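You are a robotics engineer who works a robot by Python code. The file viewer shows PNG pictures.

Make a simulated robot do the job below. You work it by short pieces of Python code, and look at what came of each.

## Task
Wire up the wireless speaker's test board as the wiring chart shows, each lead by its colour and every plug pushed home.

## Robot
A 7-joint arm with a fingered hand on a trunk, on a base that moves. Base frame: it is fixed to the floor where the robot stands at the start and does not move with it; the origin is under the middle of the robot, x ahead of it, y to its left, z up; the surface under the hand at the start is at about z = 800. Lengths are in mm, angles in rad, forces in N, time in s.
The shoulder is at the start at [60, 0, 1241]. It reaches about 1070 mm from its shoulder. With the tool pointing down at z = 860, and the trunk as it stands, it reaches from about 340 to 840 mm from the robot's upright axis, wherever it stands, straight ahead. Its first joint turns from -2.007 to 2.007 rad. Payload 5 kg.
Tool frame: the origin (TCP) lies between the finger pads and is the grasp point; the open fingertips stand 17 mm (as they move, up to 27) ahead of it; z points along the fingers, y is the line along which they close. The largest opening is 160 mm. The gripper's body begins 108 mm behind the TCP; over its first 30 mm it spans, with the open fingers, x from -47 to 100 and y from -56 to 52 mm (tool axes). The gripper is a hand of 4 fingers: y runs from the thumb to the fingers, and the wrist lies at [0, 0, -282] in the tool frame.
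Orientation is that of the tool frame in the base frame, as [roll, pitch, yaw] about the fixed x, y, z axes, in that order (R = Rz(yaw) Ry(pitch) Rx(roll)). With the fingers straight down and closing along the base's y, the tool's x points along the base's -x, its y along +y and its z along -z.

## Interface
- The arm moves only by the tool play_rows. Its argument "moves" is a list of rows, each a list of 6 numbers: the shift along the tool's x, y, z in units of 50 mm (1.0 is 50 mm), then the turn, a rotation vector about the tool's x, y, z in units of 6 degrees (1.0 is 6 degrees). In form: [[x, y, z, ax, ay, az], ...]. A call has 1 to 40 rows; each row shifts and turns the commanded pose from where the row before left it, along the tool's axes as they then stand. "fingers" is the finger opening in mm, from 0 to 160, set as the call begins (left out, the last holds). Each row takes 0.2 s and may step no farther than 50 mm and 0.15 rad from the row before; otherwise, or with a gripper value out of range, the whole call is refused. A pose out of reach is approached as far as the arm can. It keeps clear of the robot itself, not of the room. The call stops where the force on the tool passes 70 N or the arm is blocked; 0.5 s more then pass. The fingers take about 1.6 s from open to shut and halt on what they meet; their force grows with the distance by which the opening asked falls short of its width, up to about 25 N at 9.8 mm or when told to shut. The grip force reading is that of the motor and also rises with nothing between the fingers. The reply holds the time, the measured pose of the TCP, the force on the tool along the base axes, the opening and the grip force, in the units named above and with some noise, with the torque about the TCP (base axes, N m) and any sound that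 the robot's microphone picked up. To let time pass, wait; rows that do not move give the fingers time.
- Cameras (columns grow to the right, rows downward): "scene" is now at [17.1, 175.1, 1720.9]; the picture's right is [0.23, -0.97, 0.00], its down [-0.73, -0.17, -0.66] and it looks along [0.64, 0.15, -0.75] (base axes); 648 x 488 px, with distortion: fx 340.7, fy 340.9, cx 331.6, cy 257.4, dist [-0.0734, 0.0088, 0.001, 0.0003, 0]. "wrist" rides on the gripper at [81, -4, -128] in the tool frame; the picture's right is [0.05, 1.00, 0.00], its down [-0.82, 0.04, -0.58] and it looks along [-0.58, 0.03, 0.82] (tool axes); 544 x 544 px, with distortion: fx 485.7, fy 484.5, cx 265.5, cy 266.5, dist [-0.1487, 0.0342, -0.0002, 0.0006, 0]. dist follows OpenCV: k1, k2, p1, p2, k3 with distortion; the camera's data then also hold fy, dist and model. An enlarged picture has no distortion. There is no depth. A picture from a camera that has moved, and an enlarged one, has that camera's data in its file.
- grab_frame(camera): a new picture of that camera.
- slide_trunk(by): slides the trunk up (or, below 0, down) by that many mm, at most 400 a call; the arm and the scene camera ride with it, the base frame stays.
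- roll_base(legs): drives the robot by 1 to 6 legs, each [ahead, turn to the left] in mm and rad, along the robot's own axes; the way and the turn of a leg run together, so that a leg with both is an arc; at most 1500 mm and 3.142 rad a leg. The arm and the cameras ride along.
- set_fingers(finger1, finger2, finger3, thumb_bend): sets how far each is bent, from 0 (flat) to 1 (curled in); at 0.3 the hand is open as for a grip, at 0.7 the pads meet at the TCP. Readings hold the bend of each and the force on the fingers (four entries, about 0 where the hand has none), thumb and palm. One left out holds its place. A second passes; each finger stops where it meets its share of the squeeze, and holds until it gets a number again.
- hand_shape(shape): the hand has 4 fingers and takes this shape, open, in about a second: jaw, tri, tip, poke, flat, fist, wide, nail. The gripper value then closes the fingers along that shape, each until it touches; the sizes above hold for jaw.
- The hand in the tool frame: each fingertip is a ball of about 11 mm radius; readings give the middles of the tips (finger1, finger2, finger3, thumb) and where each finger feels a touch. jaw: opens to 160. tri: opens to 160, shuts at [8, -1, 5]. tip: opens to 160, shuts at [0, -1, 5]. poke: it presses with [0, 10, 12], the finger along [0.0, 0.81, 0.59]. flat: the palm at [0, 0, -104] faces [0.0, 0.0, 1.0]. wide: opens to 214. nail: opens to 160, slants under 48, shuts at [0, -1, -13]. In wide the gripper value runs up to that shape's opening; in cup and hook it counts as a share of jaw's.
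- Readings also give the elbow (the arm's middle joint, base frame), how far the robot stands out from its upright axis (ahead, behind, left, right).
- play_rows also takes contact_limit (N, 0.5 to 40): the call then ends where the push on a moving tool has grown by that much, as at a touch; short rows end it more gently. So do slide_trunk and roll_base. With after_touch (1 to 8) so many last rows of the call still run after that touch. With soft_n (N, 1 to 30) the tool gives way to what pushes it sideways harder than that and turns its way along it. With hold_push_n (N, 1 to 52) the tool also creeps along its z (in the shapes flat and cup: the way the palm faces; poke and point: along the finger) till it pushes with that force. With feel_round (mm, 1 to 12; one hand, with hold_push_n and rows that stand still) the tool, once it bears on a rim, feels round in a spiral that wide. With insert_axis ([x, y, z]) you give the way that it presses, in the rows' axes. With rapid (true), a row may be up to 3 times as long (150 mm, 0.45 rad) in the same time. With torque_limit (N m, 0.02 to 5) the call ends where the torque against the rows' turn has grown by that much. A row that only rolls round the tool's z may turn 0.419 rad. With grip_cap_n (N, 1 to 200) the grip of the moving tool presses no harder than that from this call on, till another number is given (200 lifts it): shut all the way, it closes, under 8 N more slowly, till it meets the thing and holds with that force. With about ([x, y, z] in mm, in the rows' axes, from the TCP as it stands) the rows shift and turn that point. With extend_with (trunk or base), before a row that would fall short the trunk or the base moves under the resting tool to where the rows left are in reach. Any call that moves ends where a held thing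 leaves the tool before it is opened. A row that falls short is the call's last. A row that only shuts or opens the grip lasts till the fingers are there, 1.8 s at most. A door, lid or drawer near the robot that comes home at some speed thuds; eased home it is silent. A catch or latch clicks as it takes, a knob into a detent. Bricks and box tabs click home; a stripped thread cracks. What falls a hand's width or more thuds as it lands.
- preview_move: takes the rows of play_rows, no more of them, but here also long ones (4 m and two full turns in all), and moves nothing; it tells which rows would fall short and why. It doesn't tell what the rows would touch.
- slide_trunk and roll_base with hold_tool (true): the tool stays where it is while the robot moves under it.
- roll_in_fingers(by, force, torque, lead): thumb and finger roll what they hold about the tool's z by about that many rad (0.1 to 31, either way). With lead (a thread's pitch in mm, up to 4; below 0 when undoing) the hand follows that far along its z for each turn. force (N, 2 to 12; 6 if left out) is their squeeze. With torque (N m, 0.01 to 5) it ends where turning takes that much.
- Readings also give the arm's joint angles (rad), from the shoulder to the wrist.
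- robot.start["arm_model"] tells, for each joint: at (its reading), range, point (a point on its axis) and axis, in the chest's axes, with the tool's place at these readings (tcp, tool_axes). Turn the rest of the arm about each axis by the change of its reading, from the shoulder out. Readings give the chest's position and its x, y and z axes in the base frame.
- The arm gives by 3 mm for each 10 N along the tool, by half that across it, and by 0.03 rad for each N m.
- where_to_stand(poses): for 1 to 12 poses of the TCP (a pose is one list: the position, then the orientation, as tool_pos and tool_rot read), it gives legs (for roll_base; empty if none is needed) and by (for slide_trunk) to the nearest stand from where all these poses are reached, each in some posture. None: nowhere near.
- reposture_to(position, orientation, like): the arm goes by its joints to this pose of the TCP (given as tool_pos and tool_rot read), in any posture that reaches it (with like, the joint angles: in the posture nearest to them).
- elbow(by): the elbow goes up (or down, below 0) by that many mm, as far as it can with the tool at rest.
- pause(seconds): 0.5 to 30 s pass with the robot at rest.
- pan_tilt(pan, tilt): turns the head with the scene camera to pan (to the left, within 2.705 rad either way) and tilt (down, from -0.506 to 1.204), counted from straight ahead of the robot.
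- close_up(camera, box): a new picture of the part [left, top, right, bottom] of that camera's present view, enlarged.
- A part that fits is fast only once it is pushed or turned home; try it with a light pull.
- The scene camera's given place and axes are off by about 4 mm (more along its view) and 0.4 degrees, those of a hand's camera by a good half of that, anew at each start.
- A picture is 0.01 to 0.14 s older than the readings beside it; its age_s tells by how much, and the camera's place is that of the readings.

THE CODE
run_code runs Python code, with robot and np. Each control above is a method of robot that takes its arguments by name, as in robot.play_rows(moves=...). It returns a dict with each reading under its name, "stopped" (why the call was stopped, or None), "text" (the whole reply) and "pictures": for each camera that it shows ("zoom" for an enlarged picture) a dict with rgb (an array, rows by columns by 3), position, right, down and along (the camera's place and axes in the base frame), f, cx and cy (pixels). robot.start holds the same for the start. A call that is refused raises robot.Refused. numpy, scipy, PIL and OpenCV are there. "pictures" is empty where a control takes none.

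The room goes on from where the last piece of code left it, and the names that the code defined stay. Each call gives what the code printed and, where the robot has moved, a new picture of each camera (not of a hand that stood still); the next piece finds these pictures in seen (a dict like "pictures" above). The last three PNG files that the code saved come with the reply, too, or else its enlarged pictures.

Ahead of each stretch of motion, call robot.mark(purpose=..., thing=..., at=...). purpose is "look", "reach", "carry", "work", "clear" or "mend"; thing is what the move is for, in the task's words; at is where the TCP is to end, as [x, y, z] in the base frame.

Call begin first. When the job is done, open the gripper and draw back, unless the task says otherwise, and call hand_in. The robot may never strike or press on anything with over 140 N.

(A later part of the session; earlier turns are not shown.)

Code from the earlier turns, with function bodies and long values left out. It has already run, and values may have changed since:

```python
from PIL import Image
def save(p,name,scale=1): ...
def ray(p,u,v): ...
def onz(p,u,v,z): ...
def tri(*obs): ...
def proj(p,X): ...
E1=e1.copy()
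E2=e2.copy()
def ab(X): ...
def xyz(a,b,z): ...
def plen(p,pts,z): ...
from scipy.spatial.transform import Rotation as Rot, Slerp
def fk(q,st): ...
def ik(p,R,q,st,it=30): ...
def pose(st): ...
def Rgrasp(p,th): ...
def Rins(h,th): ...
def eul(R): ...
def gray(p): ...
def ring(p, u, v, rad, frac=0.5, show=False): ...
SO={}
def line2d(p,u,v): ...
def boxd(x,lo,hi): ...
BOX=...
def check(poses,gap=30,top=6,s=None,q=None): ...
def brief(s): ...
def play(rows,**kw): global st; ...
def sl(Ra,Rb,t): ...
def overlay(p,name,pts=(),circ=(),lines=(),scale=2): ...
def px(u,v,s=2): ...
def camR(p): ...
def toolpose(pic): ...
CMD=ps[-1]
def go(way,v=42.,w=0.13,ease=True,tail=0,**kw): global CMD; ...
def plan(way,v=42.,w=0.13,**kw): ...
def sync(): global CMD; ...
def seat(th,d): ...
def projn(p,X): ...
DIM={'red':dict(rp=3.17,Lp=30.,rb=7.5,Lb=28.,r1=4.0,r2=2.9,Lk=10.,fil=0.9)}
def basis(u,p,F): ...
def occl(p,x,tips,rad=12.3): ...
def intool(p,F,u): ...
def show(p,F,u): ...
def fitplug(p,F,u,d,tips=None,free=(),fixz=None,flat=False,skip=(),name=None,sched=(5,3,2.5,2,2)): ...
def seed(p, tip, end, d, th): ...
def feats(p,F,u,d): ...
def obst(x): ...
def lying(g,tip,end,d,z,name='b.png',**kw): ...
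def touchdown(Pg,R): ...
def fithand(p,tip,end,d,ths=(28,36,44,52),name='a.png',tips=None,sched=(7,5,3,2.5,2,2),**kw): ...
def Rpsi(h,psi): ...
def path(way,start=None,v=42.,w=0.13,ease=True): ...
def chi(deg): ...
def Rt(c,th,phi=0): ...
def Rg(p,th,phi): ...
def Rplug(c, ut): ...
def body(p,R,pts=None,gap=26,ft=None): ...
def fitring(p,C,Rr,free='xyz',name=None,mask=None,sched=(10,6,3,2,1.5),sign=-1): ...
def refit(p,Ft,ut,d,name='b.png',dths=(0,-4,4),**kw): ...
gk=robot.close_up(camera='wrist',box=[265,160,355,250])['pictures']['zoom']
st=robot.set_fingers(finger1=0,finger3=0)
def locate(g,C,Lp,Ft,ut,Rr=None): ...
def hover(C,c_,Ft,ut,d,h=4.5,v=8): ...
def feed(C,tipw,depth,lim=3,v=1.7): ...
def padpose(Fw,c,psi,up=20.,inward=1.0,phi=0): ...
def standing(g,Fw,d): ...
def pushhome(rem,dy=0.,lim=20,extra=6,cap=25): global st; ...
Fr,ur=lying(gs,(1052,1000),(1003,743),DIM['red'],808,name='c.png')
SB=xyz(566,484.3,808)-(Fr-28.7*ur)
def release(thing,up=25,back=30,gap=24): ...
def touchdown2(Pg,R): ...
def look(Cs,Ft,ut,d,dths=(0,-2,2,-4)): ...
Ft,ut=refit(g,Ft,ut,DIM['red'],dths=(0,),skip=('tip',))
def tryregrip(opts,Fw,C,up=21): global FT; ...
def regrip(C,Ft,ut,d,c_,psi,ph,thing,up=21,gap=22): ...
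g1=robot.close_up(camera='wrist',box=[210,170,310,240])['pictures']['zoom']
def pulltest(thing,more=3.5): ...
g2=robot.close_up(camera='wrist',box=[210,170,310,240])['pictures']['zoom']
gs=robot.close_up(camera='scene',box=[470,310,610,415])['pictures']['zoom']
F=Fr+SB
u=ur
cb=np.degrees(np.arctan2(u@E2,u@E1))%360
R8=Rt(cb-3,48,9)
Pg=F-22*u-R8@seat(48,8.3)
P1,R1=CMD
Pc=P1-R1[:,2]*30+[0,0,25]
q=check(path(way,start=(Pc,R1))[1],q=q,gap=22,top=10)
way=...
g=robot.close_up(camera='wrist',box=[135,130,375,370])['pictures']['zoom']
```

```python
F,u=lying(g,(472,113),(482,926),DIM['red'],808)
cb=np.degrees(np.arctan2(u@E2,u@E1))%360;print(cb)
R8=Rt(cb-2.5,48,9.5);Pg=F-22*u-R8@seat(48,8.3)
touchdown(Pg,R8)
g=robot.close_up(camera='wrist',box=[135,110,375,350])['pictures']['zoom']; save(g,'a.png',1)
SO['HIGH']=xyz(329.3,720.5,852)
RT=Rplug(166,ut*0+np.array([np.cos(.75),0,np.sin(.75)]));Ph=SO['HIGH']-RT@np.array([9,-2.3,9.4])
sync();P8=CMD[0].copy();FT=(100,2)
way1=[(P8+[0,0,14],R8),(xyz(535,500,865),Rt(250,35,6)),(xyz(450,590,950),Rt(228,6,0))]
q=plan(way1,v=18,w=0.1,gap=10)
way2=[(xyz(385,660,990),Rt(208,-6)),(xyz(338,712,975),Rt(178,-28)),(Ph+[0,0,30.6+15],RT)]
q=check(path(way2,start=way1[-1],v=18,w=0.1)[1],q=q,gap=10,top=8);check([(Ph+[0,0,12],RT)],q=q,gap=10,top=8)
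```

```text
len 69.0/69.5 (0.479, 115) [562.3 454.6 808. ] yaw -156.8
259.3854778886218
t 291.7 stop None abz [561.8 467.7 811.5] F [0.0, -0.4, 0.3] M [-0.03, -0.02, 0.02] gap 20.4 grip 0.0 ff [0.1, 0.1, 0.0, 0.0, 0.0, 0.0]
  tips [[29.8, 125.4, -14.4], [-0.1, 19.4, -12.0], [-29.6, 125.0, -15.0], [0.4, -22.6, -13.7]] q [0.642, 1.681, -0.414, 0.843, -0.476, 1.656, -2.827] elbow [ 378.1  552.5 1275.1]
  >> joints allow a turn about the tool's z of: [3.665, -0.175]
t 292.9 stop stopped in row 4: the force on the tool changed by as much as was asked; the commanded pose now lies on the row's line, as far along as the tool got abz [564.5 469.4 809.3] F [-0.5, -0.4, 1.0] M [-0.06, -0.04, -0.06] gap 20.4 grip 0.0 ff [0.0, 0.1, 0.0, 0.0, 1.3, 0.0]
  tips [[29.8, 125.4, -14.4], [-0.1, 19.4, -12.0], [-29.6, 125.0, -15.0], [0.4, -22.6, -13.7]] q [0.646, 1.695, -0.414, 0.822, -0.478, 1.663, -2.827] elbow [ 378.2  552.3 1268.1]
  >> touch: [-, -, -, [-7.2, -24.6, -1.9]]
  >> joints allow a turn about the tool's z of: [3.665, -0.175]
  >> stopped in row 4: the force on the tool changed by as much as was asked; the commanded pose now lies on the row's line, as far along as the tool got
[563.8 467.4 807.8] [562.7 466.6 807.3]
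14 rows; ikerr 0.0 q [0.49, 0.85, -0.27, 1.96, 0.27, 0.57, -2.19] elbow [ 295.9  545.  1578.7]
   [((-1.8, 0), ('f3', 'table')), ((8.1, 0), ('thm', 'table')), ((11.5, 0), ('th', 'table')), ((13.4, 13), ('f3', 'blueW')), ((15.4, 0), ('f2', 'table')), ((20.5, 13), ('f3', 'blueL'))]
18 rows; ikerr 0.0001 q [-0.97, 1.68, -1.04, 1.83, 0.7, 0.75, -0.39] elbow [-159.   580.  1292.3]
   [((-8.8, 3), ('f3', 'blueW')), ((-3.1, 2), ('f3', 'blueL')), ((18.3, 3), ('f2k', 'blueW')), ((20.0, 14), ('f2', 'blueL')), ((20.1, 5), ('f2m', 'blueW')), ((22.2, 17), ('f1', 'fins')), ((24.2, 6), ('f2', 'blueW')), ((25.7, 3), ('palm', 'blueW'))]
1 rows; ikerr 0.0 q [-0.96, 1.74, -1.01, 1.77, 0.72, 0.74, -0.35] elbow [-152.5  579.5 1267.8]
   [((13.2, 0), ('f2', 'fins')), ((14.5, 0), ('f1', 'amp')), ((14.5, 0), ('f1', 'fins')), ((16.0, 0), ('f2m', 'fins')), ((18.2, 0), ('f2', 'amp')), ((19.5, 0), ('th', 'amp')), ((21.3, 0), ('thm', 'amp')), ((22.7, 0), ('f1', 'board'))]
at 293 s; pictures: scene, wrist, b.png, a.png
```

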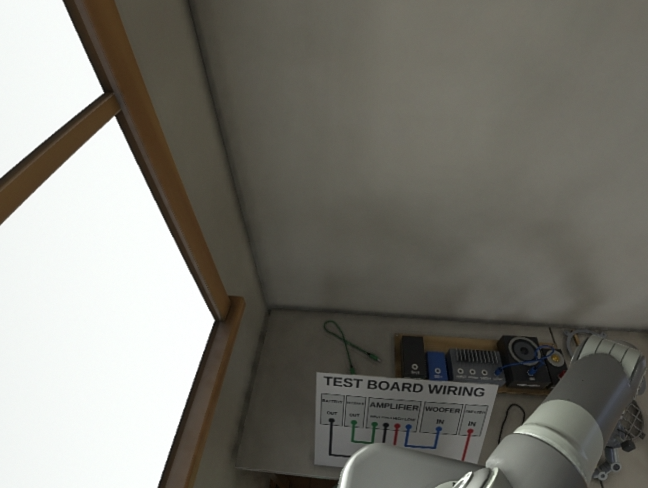

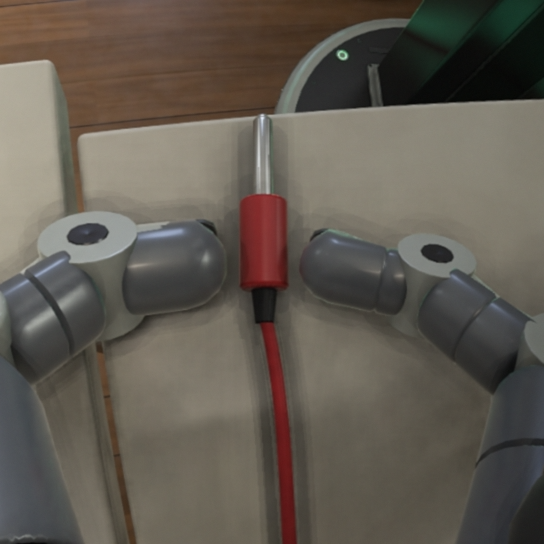

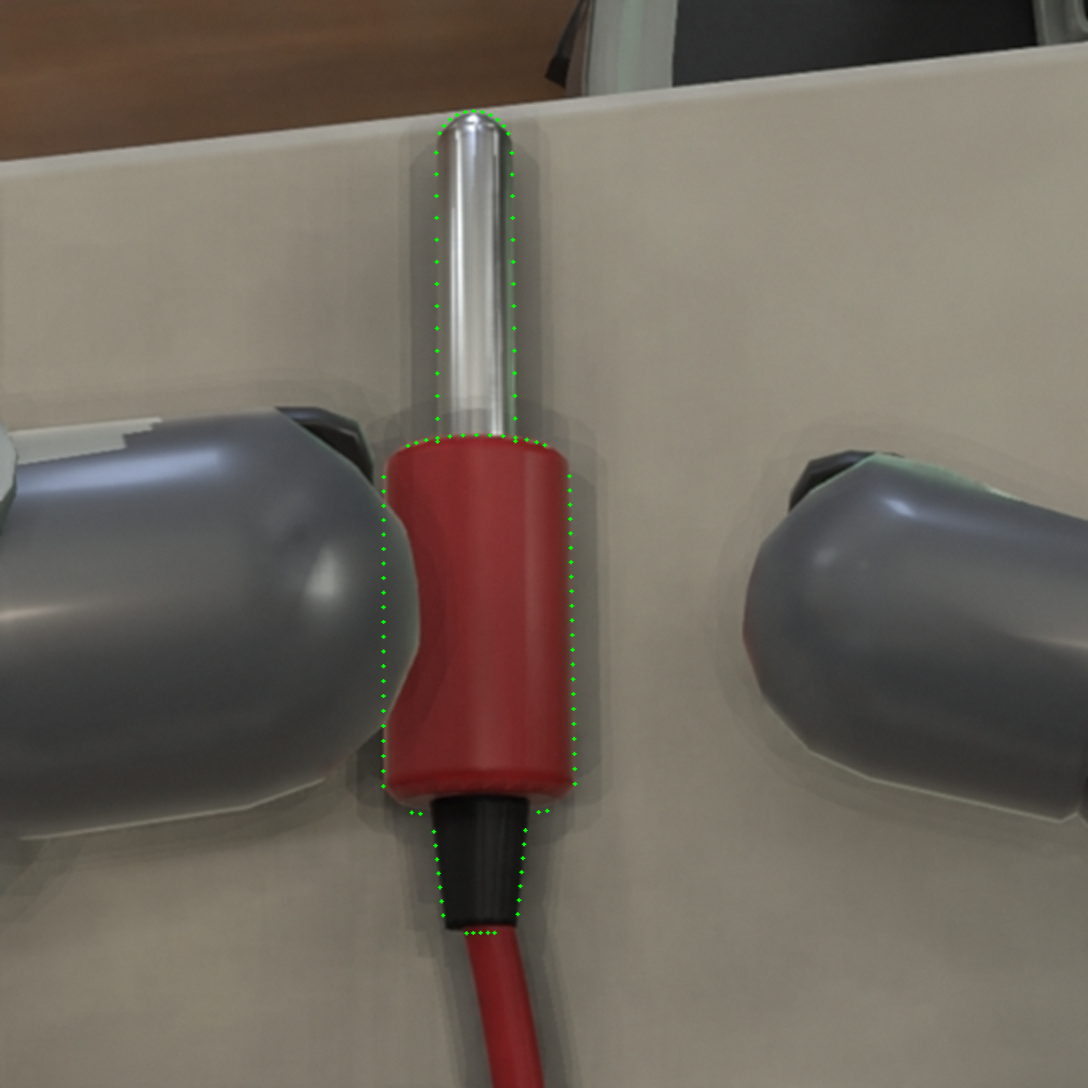

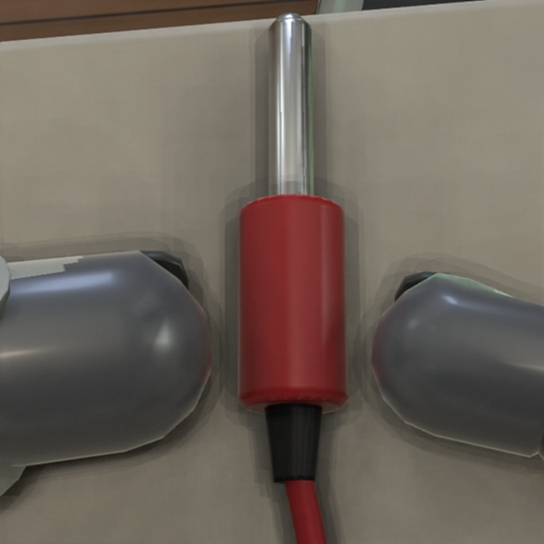

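```python
play([[0]*6]*1,fingers=0,grip_cap_n=6)
sync();P8=CMD[0].copy();FT=(100,2)
robot.mark(purpose='carry',thing='red lead, second plug, to AMP HIGH',at=list(SO['HIGH']+[0,0,35]))
way1=[(P8+[0,0,14],R8),(xyz(535,500,865),Rt(250,35,6)),(xyz(440,580,950),Rt(232,6,0))]
q=plan(way1,v=18,w=0.1,gap=10)
way2=[(xyz(366,642,998),Rt(218,-3)),(xyz(328,706,980),Rt(182,-25)),(Ph+[0,0,30.6+15],RT)]
q=check(path(way2,start=way1[-1],v=18,w=0.1)[1],q=q,gap=10,top=8)
if min(st['finger forces'][1],st['finger forces'][4])>1.5:
    go(way1,v=18,w=0.1,fingers=0,grip_cap_n=16)
g=robot.close_up(camera='wrist',box=[135,95,375,335])['pictures']['zoom']; save(g,'a.png',2)
```

```text
t 294.4 stop None abz [564.2 469.  809.7] F [0.8, 0.7, 1.3] M [0.18, 0.0, -0.02] gap 8.2 grip 3.5 ff [0.0, 1.8, 1.7, 0.0, 1.7, 0.0]
  tips [[29.1, 110.8, -2.7], [-0.3, 12.5, -11.5], [-29.5, 114.9, -6.8], [-0.3, -18.4, -14.0]] q [0.648, 1.695, -0.412, 0.824, -0.478, 1.665, -2.833] elbow [ 378.2  552.3 1268.1]
  >> mean force: [0.1, -0.05, 0.84]
  >> touch: [-, [-6.1, 5.9, -3.6], [-37.0, 113.7, -1.3], [-2.2, -7.9, -5.0]]
  >> joints allow a turn about the tool's z of: [3.665, -0.175]
14 rows; ikerr 0.0 q [0.5, 0.83, -0.25, 2.0, 0.25, 0.53, -2.23] elbow [ 295.1  540.3 1584.6]
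   [((-1.4, 0), ('f3', 'table')), ((8.3, 0), ('thm', 'table')), ((11.8, 0), ('th', 'table')), ((15.7, 0), ('f2', 'table')), ((21.9, 0), ('fore', 'blueW')), ((22.8, 0), ('thk', 'table'))]
20 rows; ikerr 0.0001 q [-0.97, 1.68, -1.05, 1.83, 0.71, 0.75, -0.4] elbow [-159.7  579.1 1290.3]
   [((12.7, 2), ('f3', 'blueL')), ((20.0, 3), ('f3', 'blueW')), ((22.2, 19), ('f1', 'fins')), ((24.1, 19), ('f2', 'blueL')), ((29.4, 19), ('f1', 'amp')), ((31.5, 16), ('th', 'blueL')), ((31.9, 8), ('cam', 'chart')), ((32.5, 12), ('thb', 'chart'))]
t 297.7 stop None abz [438.7 579.5 949.1] F [-0.9, 0.3, -0.6] M [-0.03, 0.01, 0.02] gap 5.2 grip 7.2 ff [0.0, 6.0, 0.1, 0.0, 6.1, 0.1]
  tips [[30.4, 95.1, 4.3], [0.0, 12.7, -10.7], [-29.5, 95.0, 5.2], [-0.6, -17.0, -14.3]] q [0.497, 0.84, -0.251, 1.998, 0.241, 0.529, -2.215] elbow [ 295.2  542.5 1582.8]
  >> touch: [-, [-4.1, 6.5, -2.2], -, [-3.7, -8.3, -2.0]]
  >> joints allow a turn about the tool's z of: [6.283, -1.745]
at 298 s; pictures: scene, wrist, a.png
```

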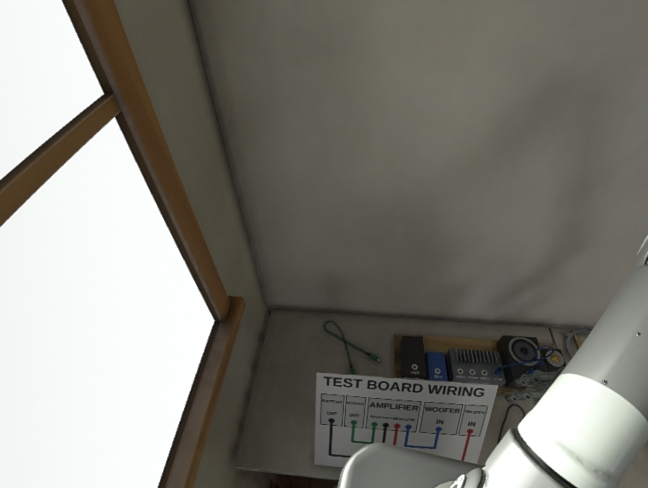

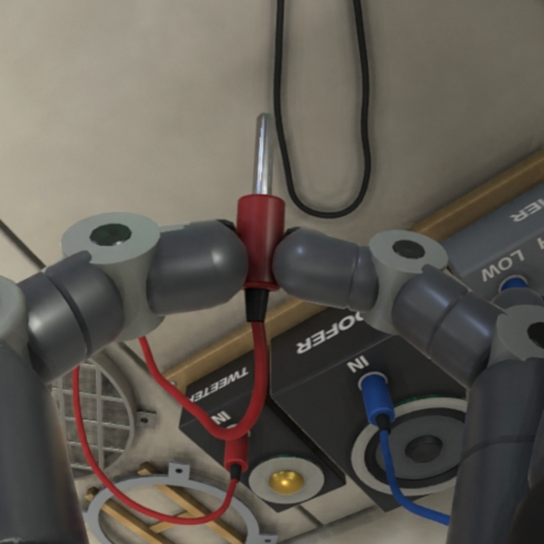

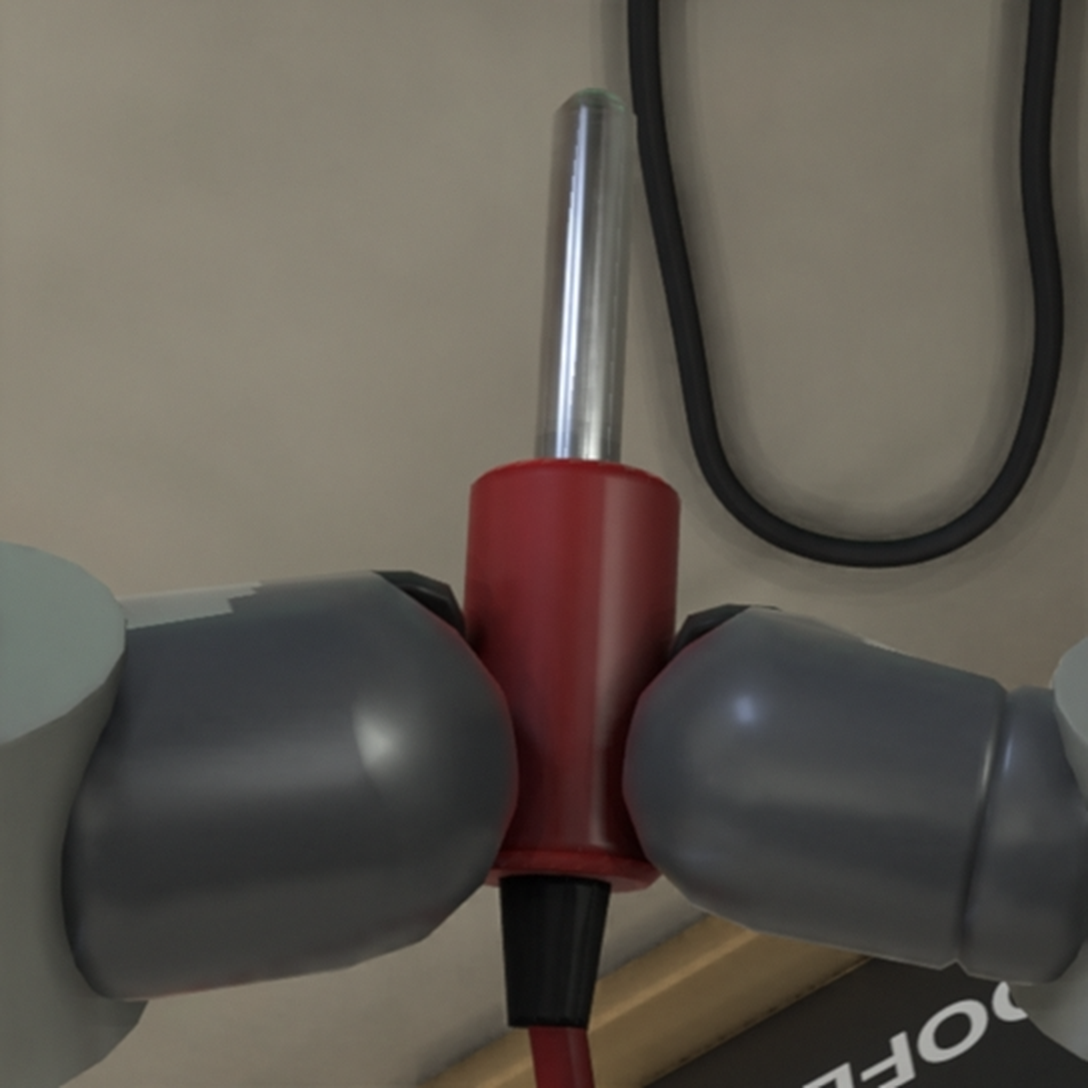

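```python
Ft,ut=fithand(g,(594,87),(547,1026),DIM['red'],ths=(43,47),name='a.png',sched=(5,3,2.5,2,2))
th_=np.degrees(np.arctan2(ut[2],ut[0]));assert 38<th_<52
Q=Rot.from_rotvec([0,np.radians(2.5),0]).as_matrix();N0=np.array([-2.5,0,-2.5]);Fe,ue=N0+Q@(Ft-N0),Q@ut
RT=Rplug(166,ue);Ph=SO['HIGH']-RT@Fe
sync();way2=[(xyz(366,642,998),Rt(218,-3)),(xyz(328,706,980),Rt(182,-25)),(Ph+[0,0,30.6+15],RT)]
FT=(95,4);plan(way2,v=18,w=0.1,gap=10)
go(way2,v=18,w=0.1)
g,Ft,ut,C,tipw=look(SO['HIGH'],Ft,ut,DIM['red'],dths=(0,-2,-4,-6,-9))
```

```text
43 (0.373, 89)  tool F [9.15, -1.96, 10.66] theta 44.7 yaw 0.8 | world [434.4 568.6 938.5] u [-48.6 -61.6 -62. ]
47 (0.376, 89)  tool F [9.15, -1.96, 10.66] theta 44.7 yaw 0.8 | world [434.4 568.6 938.4] u [-48.6 -61.6 -62. ]
20 rows; ikerr 0.0001 q [-0.98, 1.69, -1.05, 1.82, 0.68, 0.78, -0.39] elbow [-159.8  577.5 1286.8]
   [((12.0, 3), ('f3', 'blueL')), ((16.7, 19), ('f1', 'fins')), ((20.9, 3), ('f3', 'blueW')), ((24.4, 19), ('f1', 'amp')), ((24.4, 19), ('f2', 'blueL')), ((31.6, 16), ('th', 'blueL'))]
t 302.5 stop None abz [330.2 725.5 913.2] F [-0.2, -0.1, 0.0] M [0.0, 0.03, 0.01] gap 4.2 grip 7.0 ff [0.0, 7.1, 0.1, 0.1, 7.1, 0.0]
  tips [[30.4, 93.4, 5.3], [0.2, 11.6, -10.5], [-30.1, 93.8, 5.1], [-0.7, -17.3, -13.2]] q [-0.965, 1.682, -1.054, 1.808, 0.661, 0.777, -0.38] elbow [-158.6  581.8 1288.3]
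  >> touch: [-, [-3.3, 5.3, -1.8], -, [-4.1, -8.9, -2.1]]
  >> joints allow a turn about the tool's z of: [0.349, -3.84]
0 (0.332, 89)  tool F [9.93, -2.33, 10.52] theta 41.7 yaw 0.3 | world [330.5 722.8 899.8] u [  -0.9   -0.5 -100. ]
-2 (0.327, 89)  tool F [9.93, -2.34, 10.51] theta 41.7 yaw 0.3 | world [330.5 722.9 899.8] u [  -0.8   -0.5 -100. ]
-4 (0.332, 89)  tool F [9.92, -2.34, 10.55] theta 41.7 yaw 0.3 | world [330.6 722.8 899.7] u [  -0.9   -0.5 -100. ]
-6 (0.328, 89)  tool F [9.92, -2.33, 10.54] theta 41.7 yaw 0.3 | world [330.6 722.8 899.8] u [  -0.9   -0.5 -100. ]
-9 (0.366, 83)  tool F [10.5, -2.33, 10.02] theta 38.8 yaw 0.2 | world [329.8 723.  899.7] u [ -5.8   0.5 -99.8]
ring [329.8 720.2 853. ] (0.12, 120) tip [330.3 722.7 869.2] diff [ -0.5  -2.5 -16.2] axis [  -0.8   -0.5 -100. ]
at 302 s; pictures: scene, wrist, a.png, c.png, b.png
```

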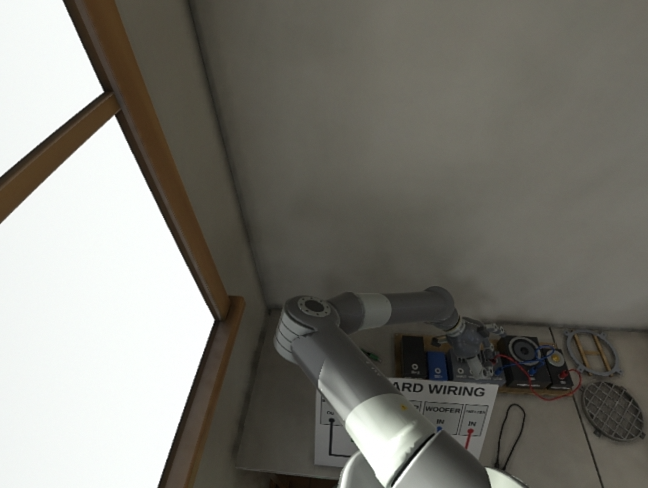

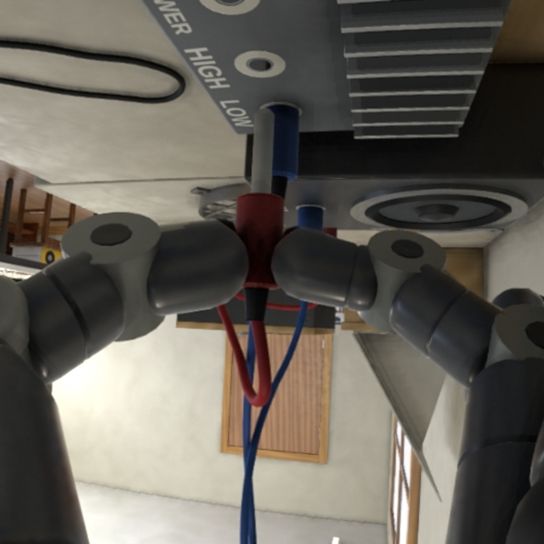

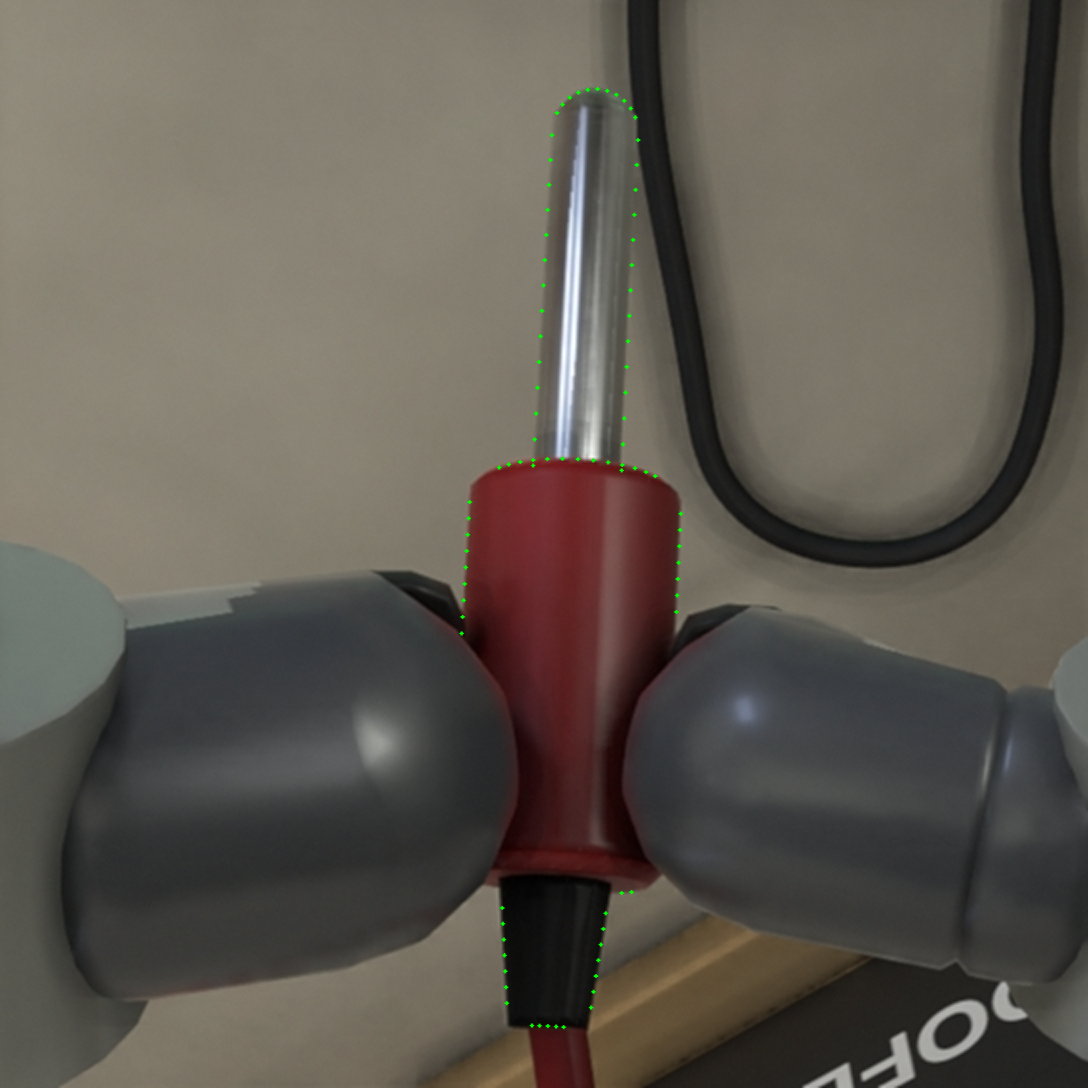

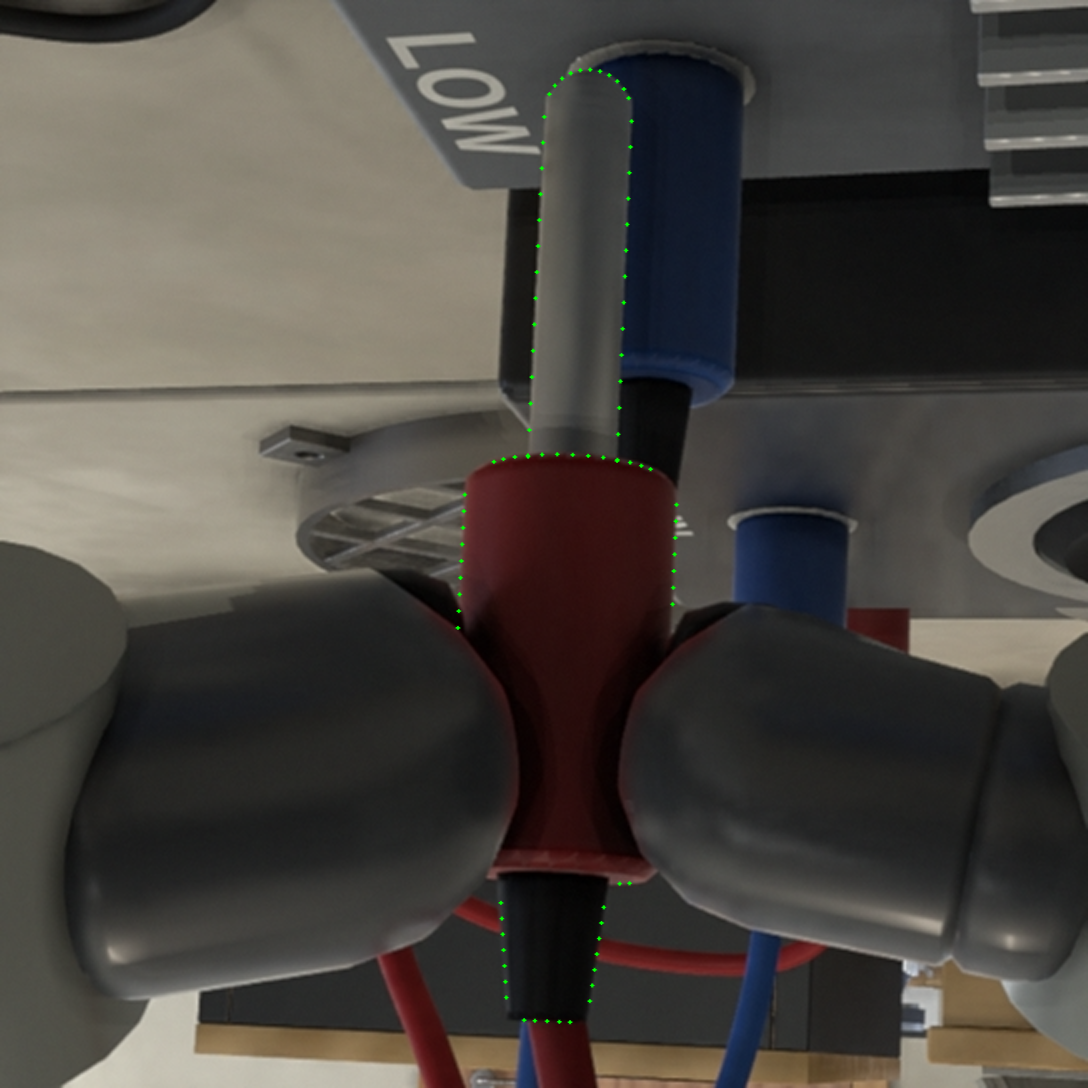

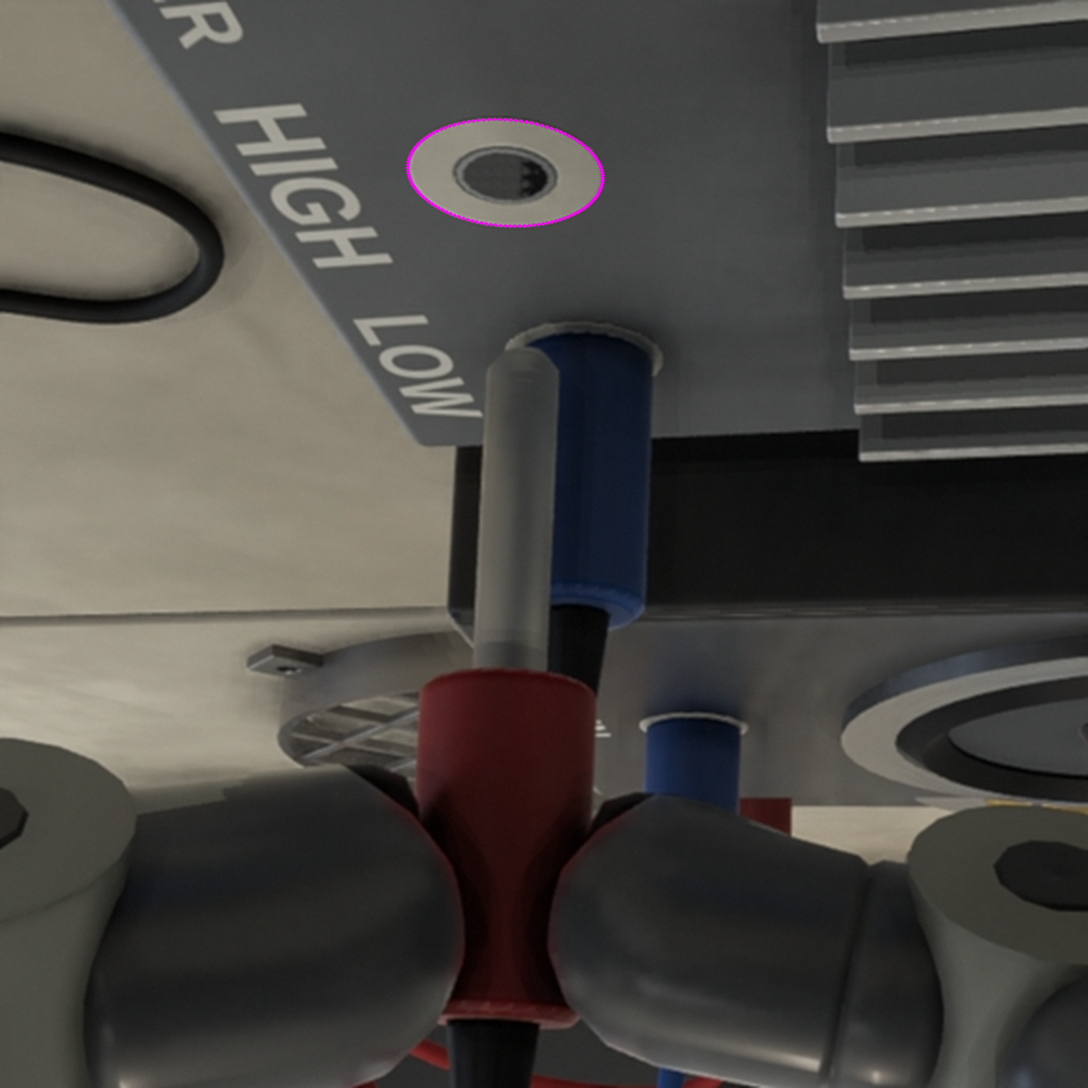

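```python
SO['HIGH']=C.copy()
g,Ft,ut,C,tipw=hover(C,166,Ft,ut,DIM['red'])
if np.linalg.norm((C-tipw)[:2])<2:
    robot.mark(purpose='work',thing='red lead, second plug, into AMP HIGH',at=list(CMD[0]+[0,0,-22]))
    g=feed(C,tipw,19.5,lim=7.5)
```

```text
t 303.4 stop None abz [329.8 723.3 901.4] F [-0.5, -0.6, -0.7] M [-0.01, 0.0, 0.01] gap 4.3 grip 7.1 ff [0.1, 6.9, 0.1, 0.1, 6.8, 0.1]
  tips [[30.4, 93.4, 5.3], [0.2, 11.6, -10.5], [-30.1, 93.8, 5.1], [-0.7, -17.3, -13.2]] q [-0.972, 1.707, -1.038, 1.801, 0.679, 0.759, -0.354] elbow [-157.6  578.9 1278.4]
  >> touch: [-, [-4.0, 5.4, -2.1], -, [-4.1, -8.8, -2.3]]
  >> joints allow a turn about the tool's z of: [0.349, -4.014]
0 (0.35, 88)  tool F [9.93, -2.38, 10.51] theta 41.5 yaw 0.0 | world [329.4 719.1 886.4] u [  -0.6    0.2 -100. ]
-2 (0.346, 88)  tool F [9.93, -2.38, 10.51] theta 41.5 yaw 0.0 | world [329.4 719.1 886.4] u [  -0.6    0.2 -100. ]
2 (0.337, 88)  tool F [9.93, -2.38, 10.5] theta 41.5 yaw 0.0 | world [329.4 719.1 886.4] u [  -0.6    0.2 -100. ]
ring [329.3 719.9 852.2] (0.12, 112) tip [329.3 719.2 855.8] diff [ 0.   0.7 -3.5] axis [  -0.6    0.2 -100. ]
t 306.6 stop None abz [329.5 724.1 880. ] F [-0.4, -0.9, 2.9] M [-0.02, 0.02, 0.0] gap 4.2 grip 16.1 ff [0.0, 13.4, 0.1, 0.1, 14.2, 0.1]
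  tips [[29.8, 95.5, 4.9], [0.1, 13.1, -10.9], [-30.1, 94.8, 3.8], [-0.7, -17.3, -13.2]] q [-0.962, 1.745, -1.021, 1.759, 0.682, 0.759, -0.323] elbow [-155.4  577.  1265.3]
  >> touch: [-, [-4.4, 5.1, -1.9], -, [-2.6, -8.6, -1.7]]
  >> joints allow a turn about the tool's z of: [0.175, -4.014]
went [  0.6   0.6 -19.4] depth 15.9
at 307 s; pictures: scene, wrist, b.png, a.png
```

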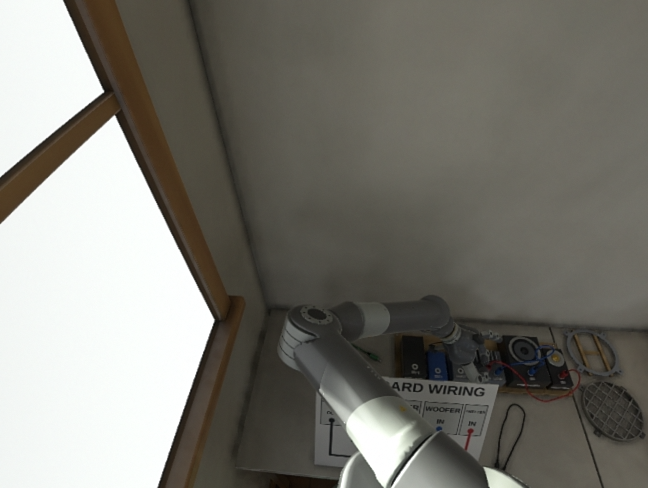

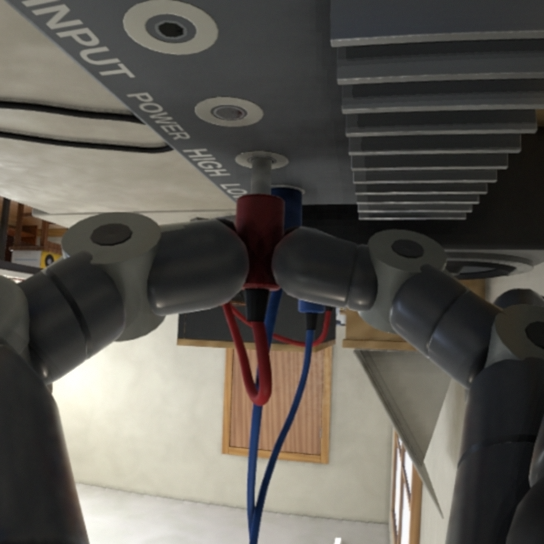

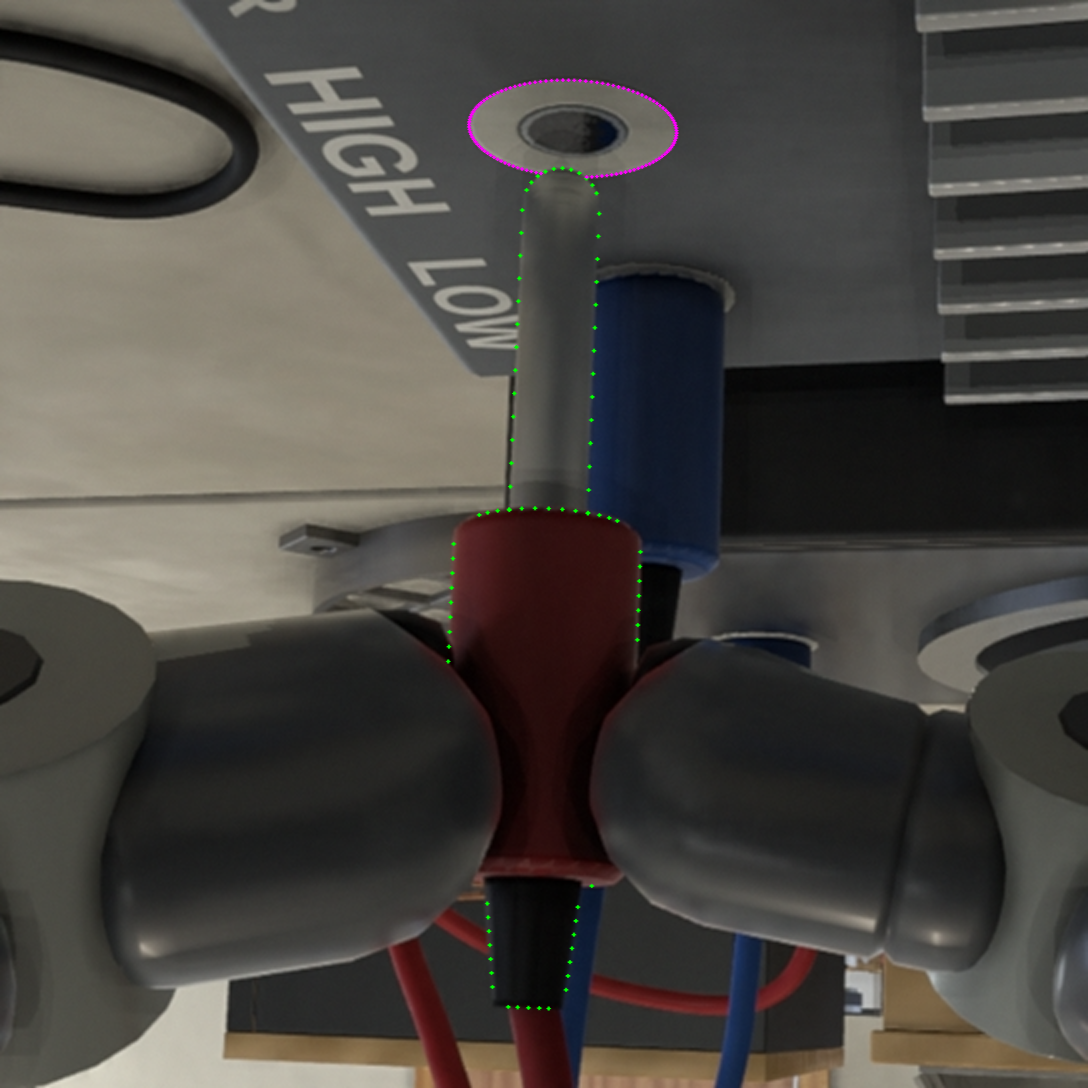

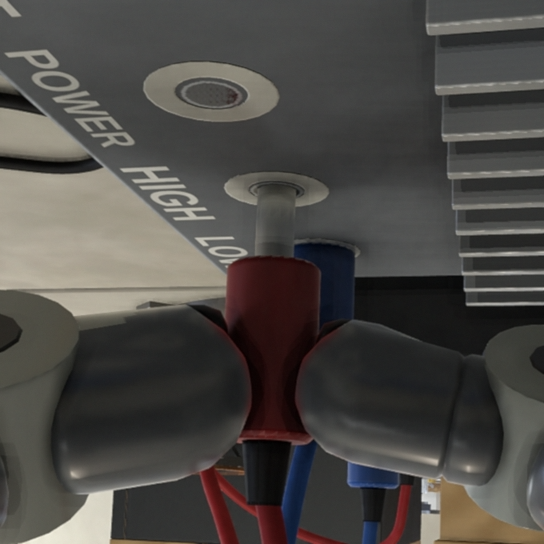

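```python
g,F_,u_,off=regrip(C,Ft,ut,DIM['red'],168,34,2,'red lead, second plug, push home in AMP HIGH')
if np.linalg.norm(off)<2.6 and 17<F_[2]*0+20<23:
    PR=pushhome(F_[2]-C[2],dy=off[1]+1.1,lim=20,extra=11.5)
    g1=robot.close_up(camera='wrist',box=[210,170,310,240])['pictures']['zoom'];save(g1,'a.png',1)
```

```text
0 (0.367, 80)  tool F [9.46, -2.33, 10.6] theta 42.5 yaw -0.4 | world [330.4 720.4 867.3] u [   0.8   -1.2 -100. ]
front [330.4 720.4 867.3] ring [329.3 719.9 852.2]
t 308.1 stop None abz [330.4 724.5 880.9] F [0.4, 0.6, 0.1] M [0.01, -0.03, 0.01] gap 21.4 grip 0.0 ff [0.1, 0.0, 0.0, 0.1, 0.0, 0.1]
  tips [[30.4, 124.0, -13.4], [0.7, 22.6, -11.5], [-29.6, 124.0, -13.7], [0.1, -24.1, -13.8]] q [-0.962, 1.745, -1.021, 1.759, 0.686, 0.757, -0.321] elbow [-153.1  577.6 1260.7]
  >> mean force: [0.2, -0.03, 1.01]
  >> joints allow a turn about the tool's z of: [0.175, -4.014]
t 309.3 stop None abz [339.2 718.6 878. ] F [0.0, 0.6, 0.3] M [0.02, -0.03, 0.0] gap 21.2 grip 0.0 ff [0.1, 0.1, 0.1, 0.0, 0.1, 0.0]
  tips [[30.2, 124.2, -15.1], [0.7, 22.6, -11.5], [-30.3, 124.1, -14.8], [0.1, -24.1, -13.8]] q [-0.74, 1.452, -0.866, 1.909, 0.939, 0.447, -0.663] elbow [ -93.1  630.4 1370.2]
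  >> joints allow a turn about the tool's z of: [2.269, -4.014]
(0.323, 80) front [329.7 721.1 866.3] axis [   1.6   -0.2 -100. ] pads at 21.9 from front; axis off pads (tool) [ 1.9  0.8 -1.2]
t 309.8 stop None abz [340.9 721.8 877.7] F [-0.1, 0.2, 0.0] M [0.01, -0.01, 0.0] gap 21.2 grip 0.1 ff [0.0, 0.1, 0.1, 0.0, 0.0, 0.0]
  tips [[30.2, 124.2, -15.1], [0.7, 22.6, -11.5], [-30.3, 124.1, -14.8], [0.1, -24.1, -13.8]] q [-0.738, 1.457, -0.869, 1.901, 0.932, 0.456, -0.658] elbow [ -95.   633.3 1369. ]
  >> joints allow a turn about the tool's z of: [2.269, -4.014]
t 311.9 stop None abz [339.4 722.1 878.8] F [-1.4, -0.2, 0.1] M [-0.03, 0.0, -0.01] gap 7.9 grip 24.9 ff [0.0, 20.8, 0.0, 0.0, 21.1, 0.1]
  tips [[29.7, 95.6, 2.9], [0.9, 12.4, -11.9], [-29.8, 96.9, 4.1], [0.4, -18.2, -14.8]] q [-0.738, 1.456, -0.869, 1.901, 0.93, 0.456, -0.658] elbow [ -93.2  632.3 1370.3]
  >> mean force: [0.05, 0.06, 0.09]
  >> touch: [-, [-0.1, 5.7, -13.5], -, [0.4, -8.2, -13.8]]
  >> joints allow a turn about the tool's z of: [2.269, -4.014]
t 312.8 stop None abz [339.4 722.1 878.8] F [-0.2, -0.2, 0.0] M [-0.04, -0.02, 0.01] gap 129.4 grip 20.9 ff [0.0, 20.7, 0.0, 0.0, 21.1, 0.0]
  tips [[30.1, 123.2, -14.2], [0.9, 12.4, -11.9], [-29.7, 124.4, -14.4], [0.4, -18.2, -14.8]] q [-0.738, 1.456, -0.869, 1.901, 0.93, 0.456, -0.658] elbow [ -93.2  632.3 1370.3]
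  >> mean force: [-0.11, 0.02, -0.15]
  >> touch: [-, [0.3, 6.0, -13.2], -, [-0.6, -8.7, -14.5]]
t 316.7 stop stopped in row 16: the force on the tool changed by as much as was asked; the commanded pose now lies on the row's line, as far along as the tool got abz [339.7 721.4 863.9] F [-1.4, -0.3, 4.0] M [0.12, 0.04, 0.01] gap 130.0 grip 23.7 ff [0.0, 22.6, 0.1, 0.1, 25.0, 0.1]
  tips [[30.1, 123.3, -15.0], [-0.8, 13.3, -12.7], [-30.6, 125.6, -17.0], [0.4, -18.2, -14.8]] q [-0.724, 1.48, -0.85, 1.874, 0.937, 0.44, -0.642] elbow [ -90.5  636.4 1358.5]
  >> touch: [-, [1.1, 5.9, -11.1], -, [1.2, -9.0, -12.8]]
  >> joints allow a turn about the tool's z of: [2.094, -4.189]
  >> heard: snap
  >> stopped in row 16: the force on the tool changed by as much as was asked; the commanded pose now lies on the row's line, as far along as the tool got
went [  0.1   0.1 -14.6]
at 317 s; pictures: scene, wrist, b.png, a.png
```

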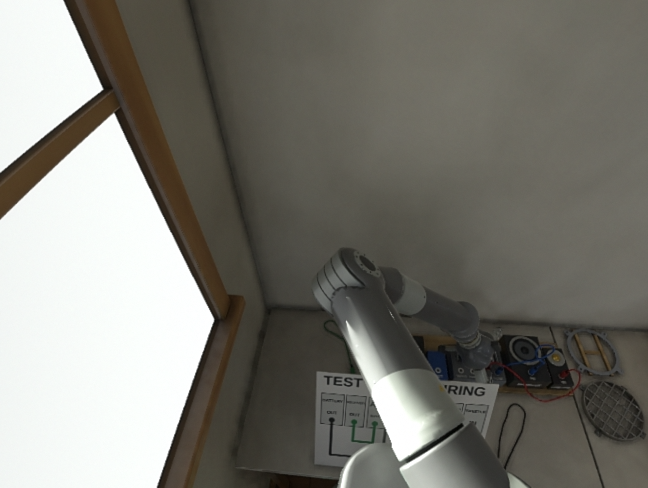

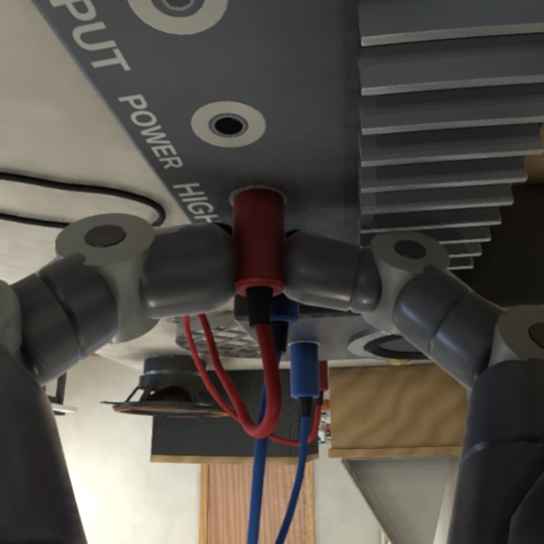

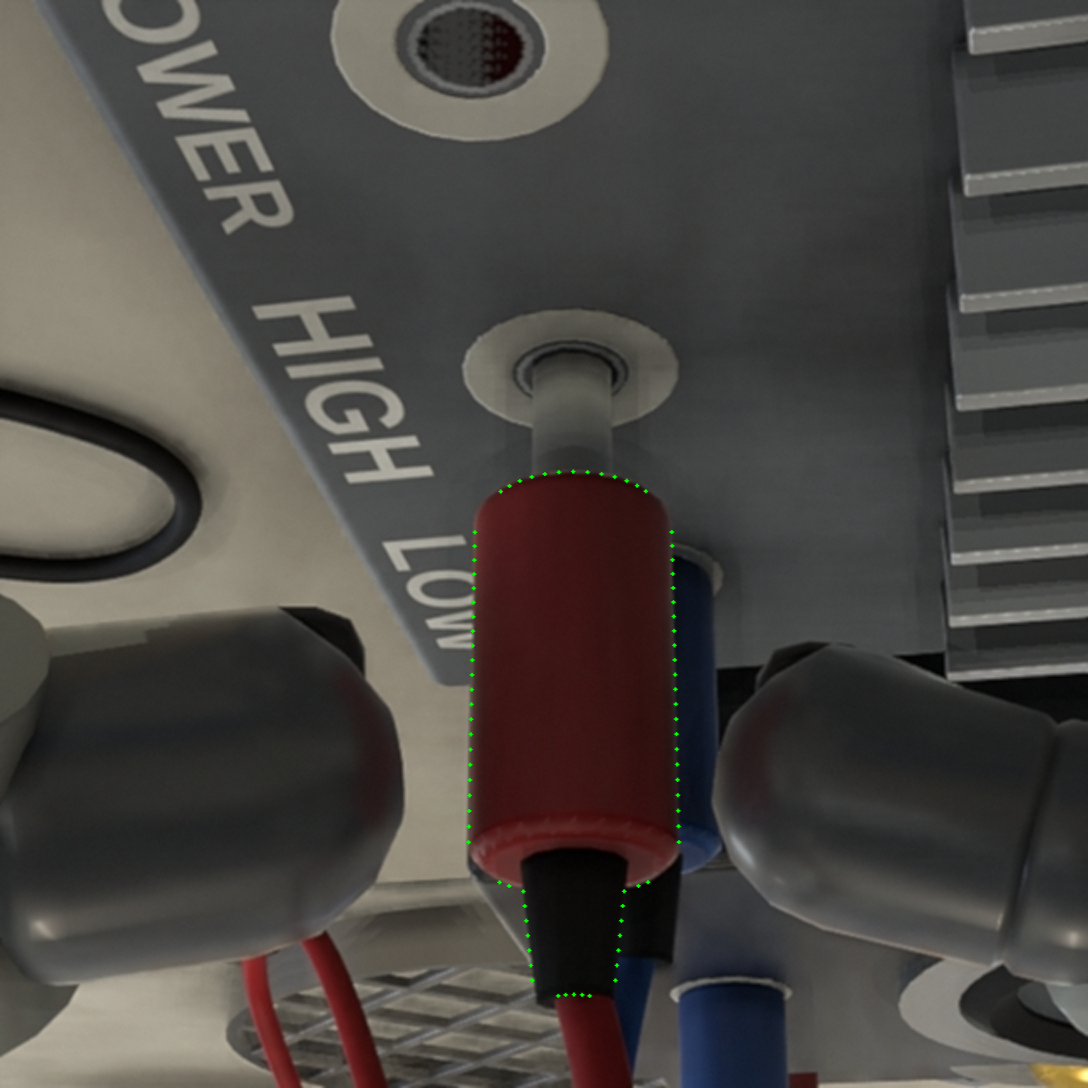

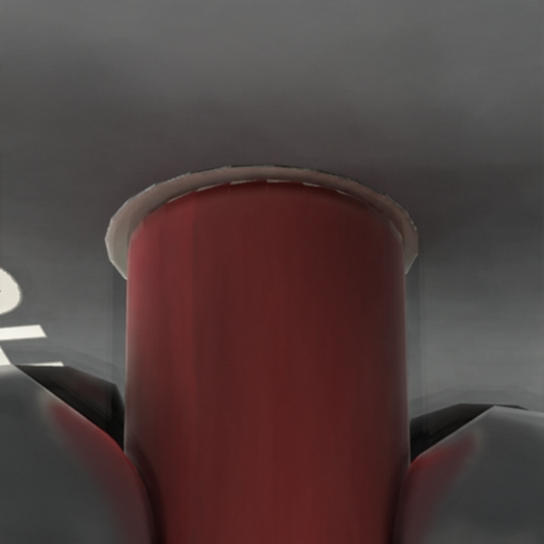

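```python
pulltest('red lead, plug in AMP HIGH')
g2=robot.close_up(camera='wrist',box=[210,170,310,240])['pictures']['zoom']
Image.fromarray(np.hstack([g1['rgb'],g2['rgb']]).astype(np.uint8)).save('a.png')
gs=robot.close_up(camera='scene',box=[460,350,620,488])['pictures']['zoom'];save(gs,'c.png',2)
dk=dict(rp=2.75,Lp=9.8,rb=5.7,Lb=28,r1=3.9,r2=2.8,Lk=10.2,fil=0.8)
res=[]
for t_,e_,f_ in (((372,125),(307,438),(360,190)),((461,161),(424,476),(455,227))):
    q2=lambda p_:(p_[0]*2/1.5,p_[1]*2/1.5)
    t=onz(gk,*px(*q2(t_)),806.2);e=onz(gk,*px(*q2(e_)),806.2);f=onz(gk,*px(*q2(f_)),806.2);u=(t-e)/np.linalg.norm(t-e)
    Fk,uk,dd,er=fitplug(gk,f,u,dk,free=('rp','Lp','rb','Lb','r1','r2','Lk'),fixz=806.2,flat=True,name='b.png',sched=(5,3,2,2));res.append((Fk,uk,dd))
    print(ab(Fk),np.degrees(np.arctan2(uk@E2,uk@E1))%360,{k:round(v,2) for k,v in dd.items()},er)
```

```text
t 317.6 stop None abz [339.2 721.7 865.2] F [-0.9, -1.5, -1.7] M [-0.05, -0.06, 0.02] gap 130.0 grip 20.2 ff [0.1, 19.3, 0.0, 0.0, 21.1, 0.0]
  tips [[30.1, 123.3, -15.0], [0.2, 13.2, -11.8], [-30.6, 125.6, -17.0], [0.4, -18.2, -14.8]] q [-0.728, 1.478, -0.852, 1.88, 0.935, 0.442, -0.639] elbow [ -92.9  636.2 1362.5]
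  >> mean force: [-0.17, -1.49, -1.31]
  >> touch: [-, [-0.2, 7.0, -12.0], -, [-0.6, -8.6, -14.3]]
  >> joints allow a turn about the tool's z of: [2.094, -4.014]
[342.  454.8 806.2] 240.29664926316616 {'rp': 2.36, 'Lp': 9.64, 'rb': 5.88, 'Lb': 27.69, 'r1': 3.9, 'r2': 2.82, 'Lk': 9.45, 'fil': 0.8} (0.311, 120)
[330.2 464.2 806.2] 246.7621439696493 {'rp': 2.79, 'Lp': 9.0, 'rb': 5.69, 'Lb': 27.7, 'r1': 3.86, 'r2': 2.79, 'Lk': 9.41, 'fil': 0.8} (0.276, 118)
at 318 s; pictures: scene, wrist, a.png, c.png, b.png
```

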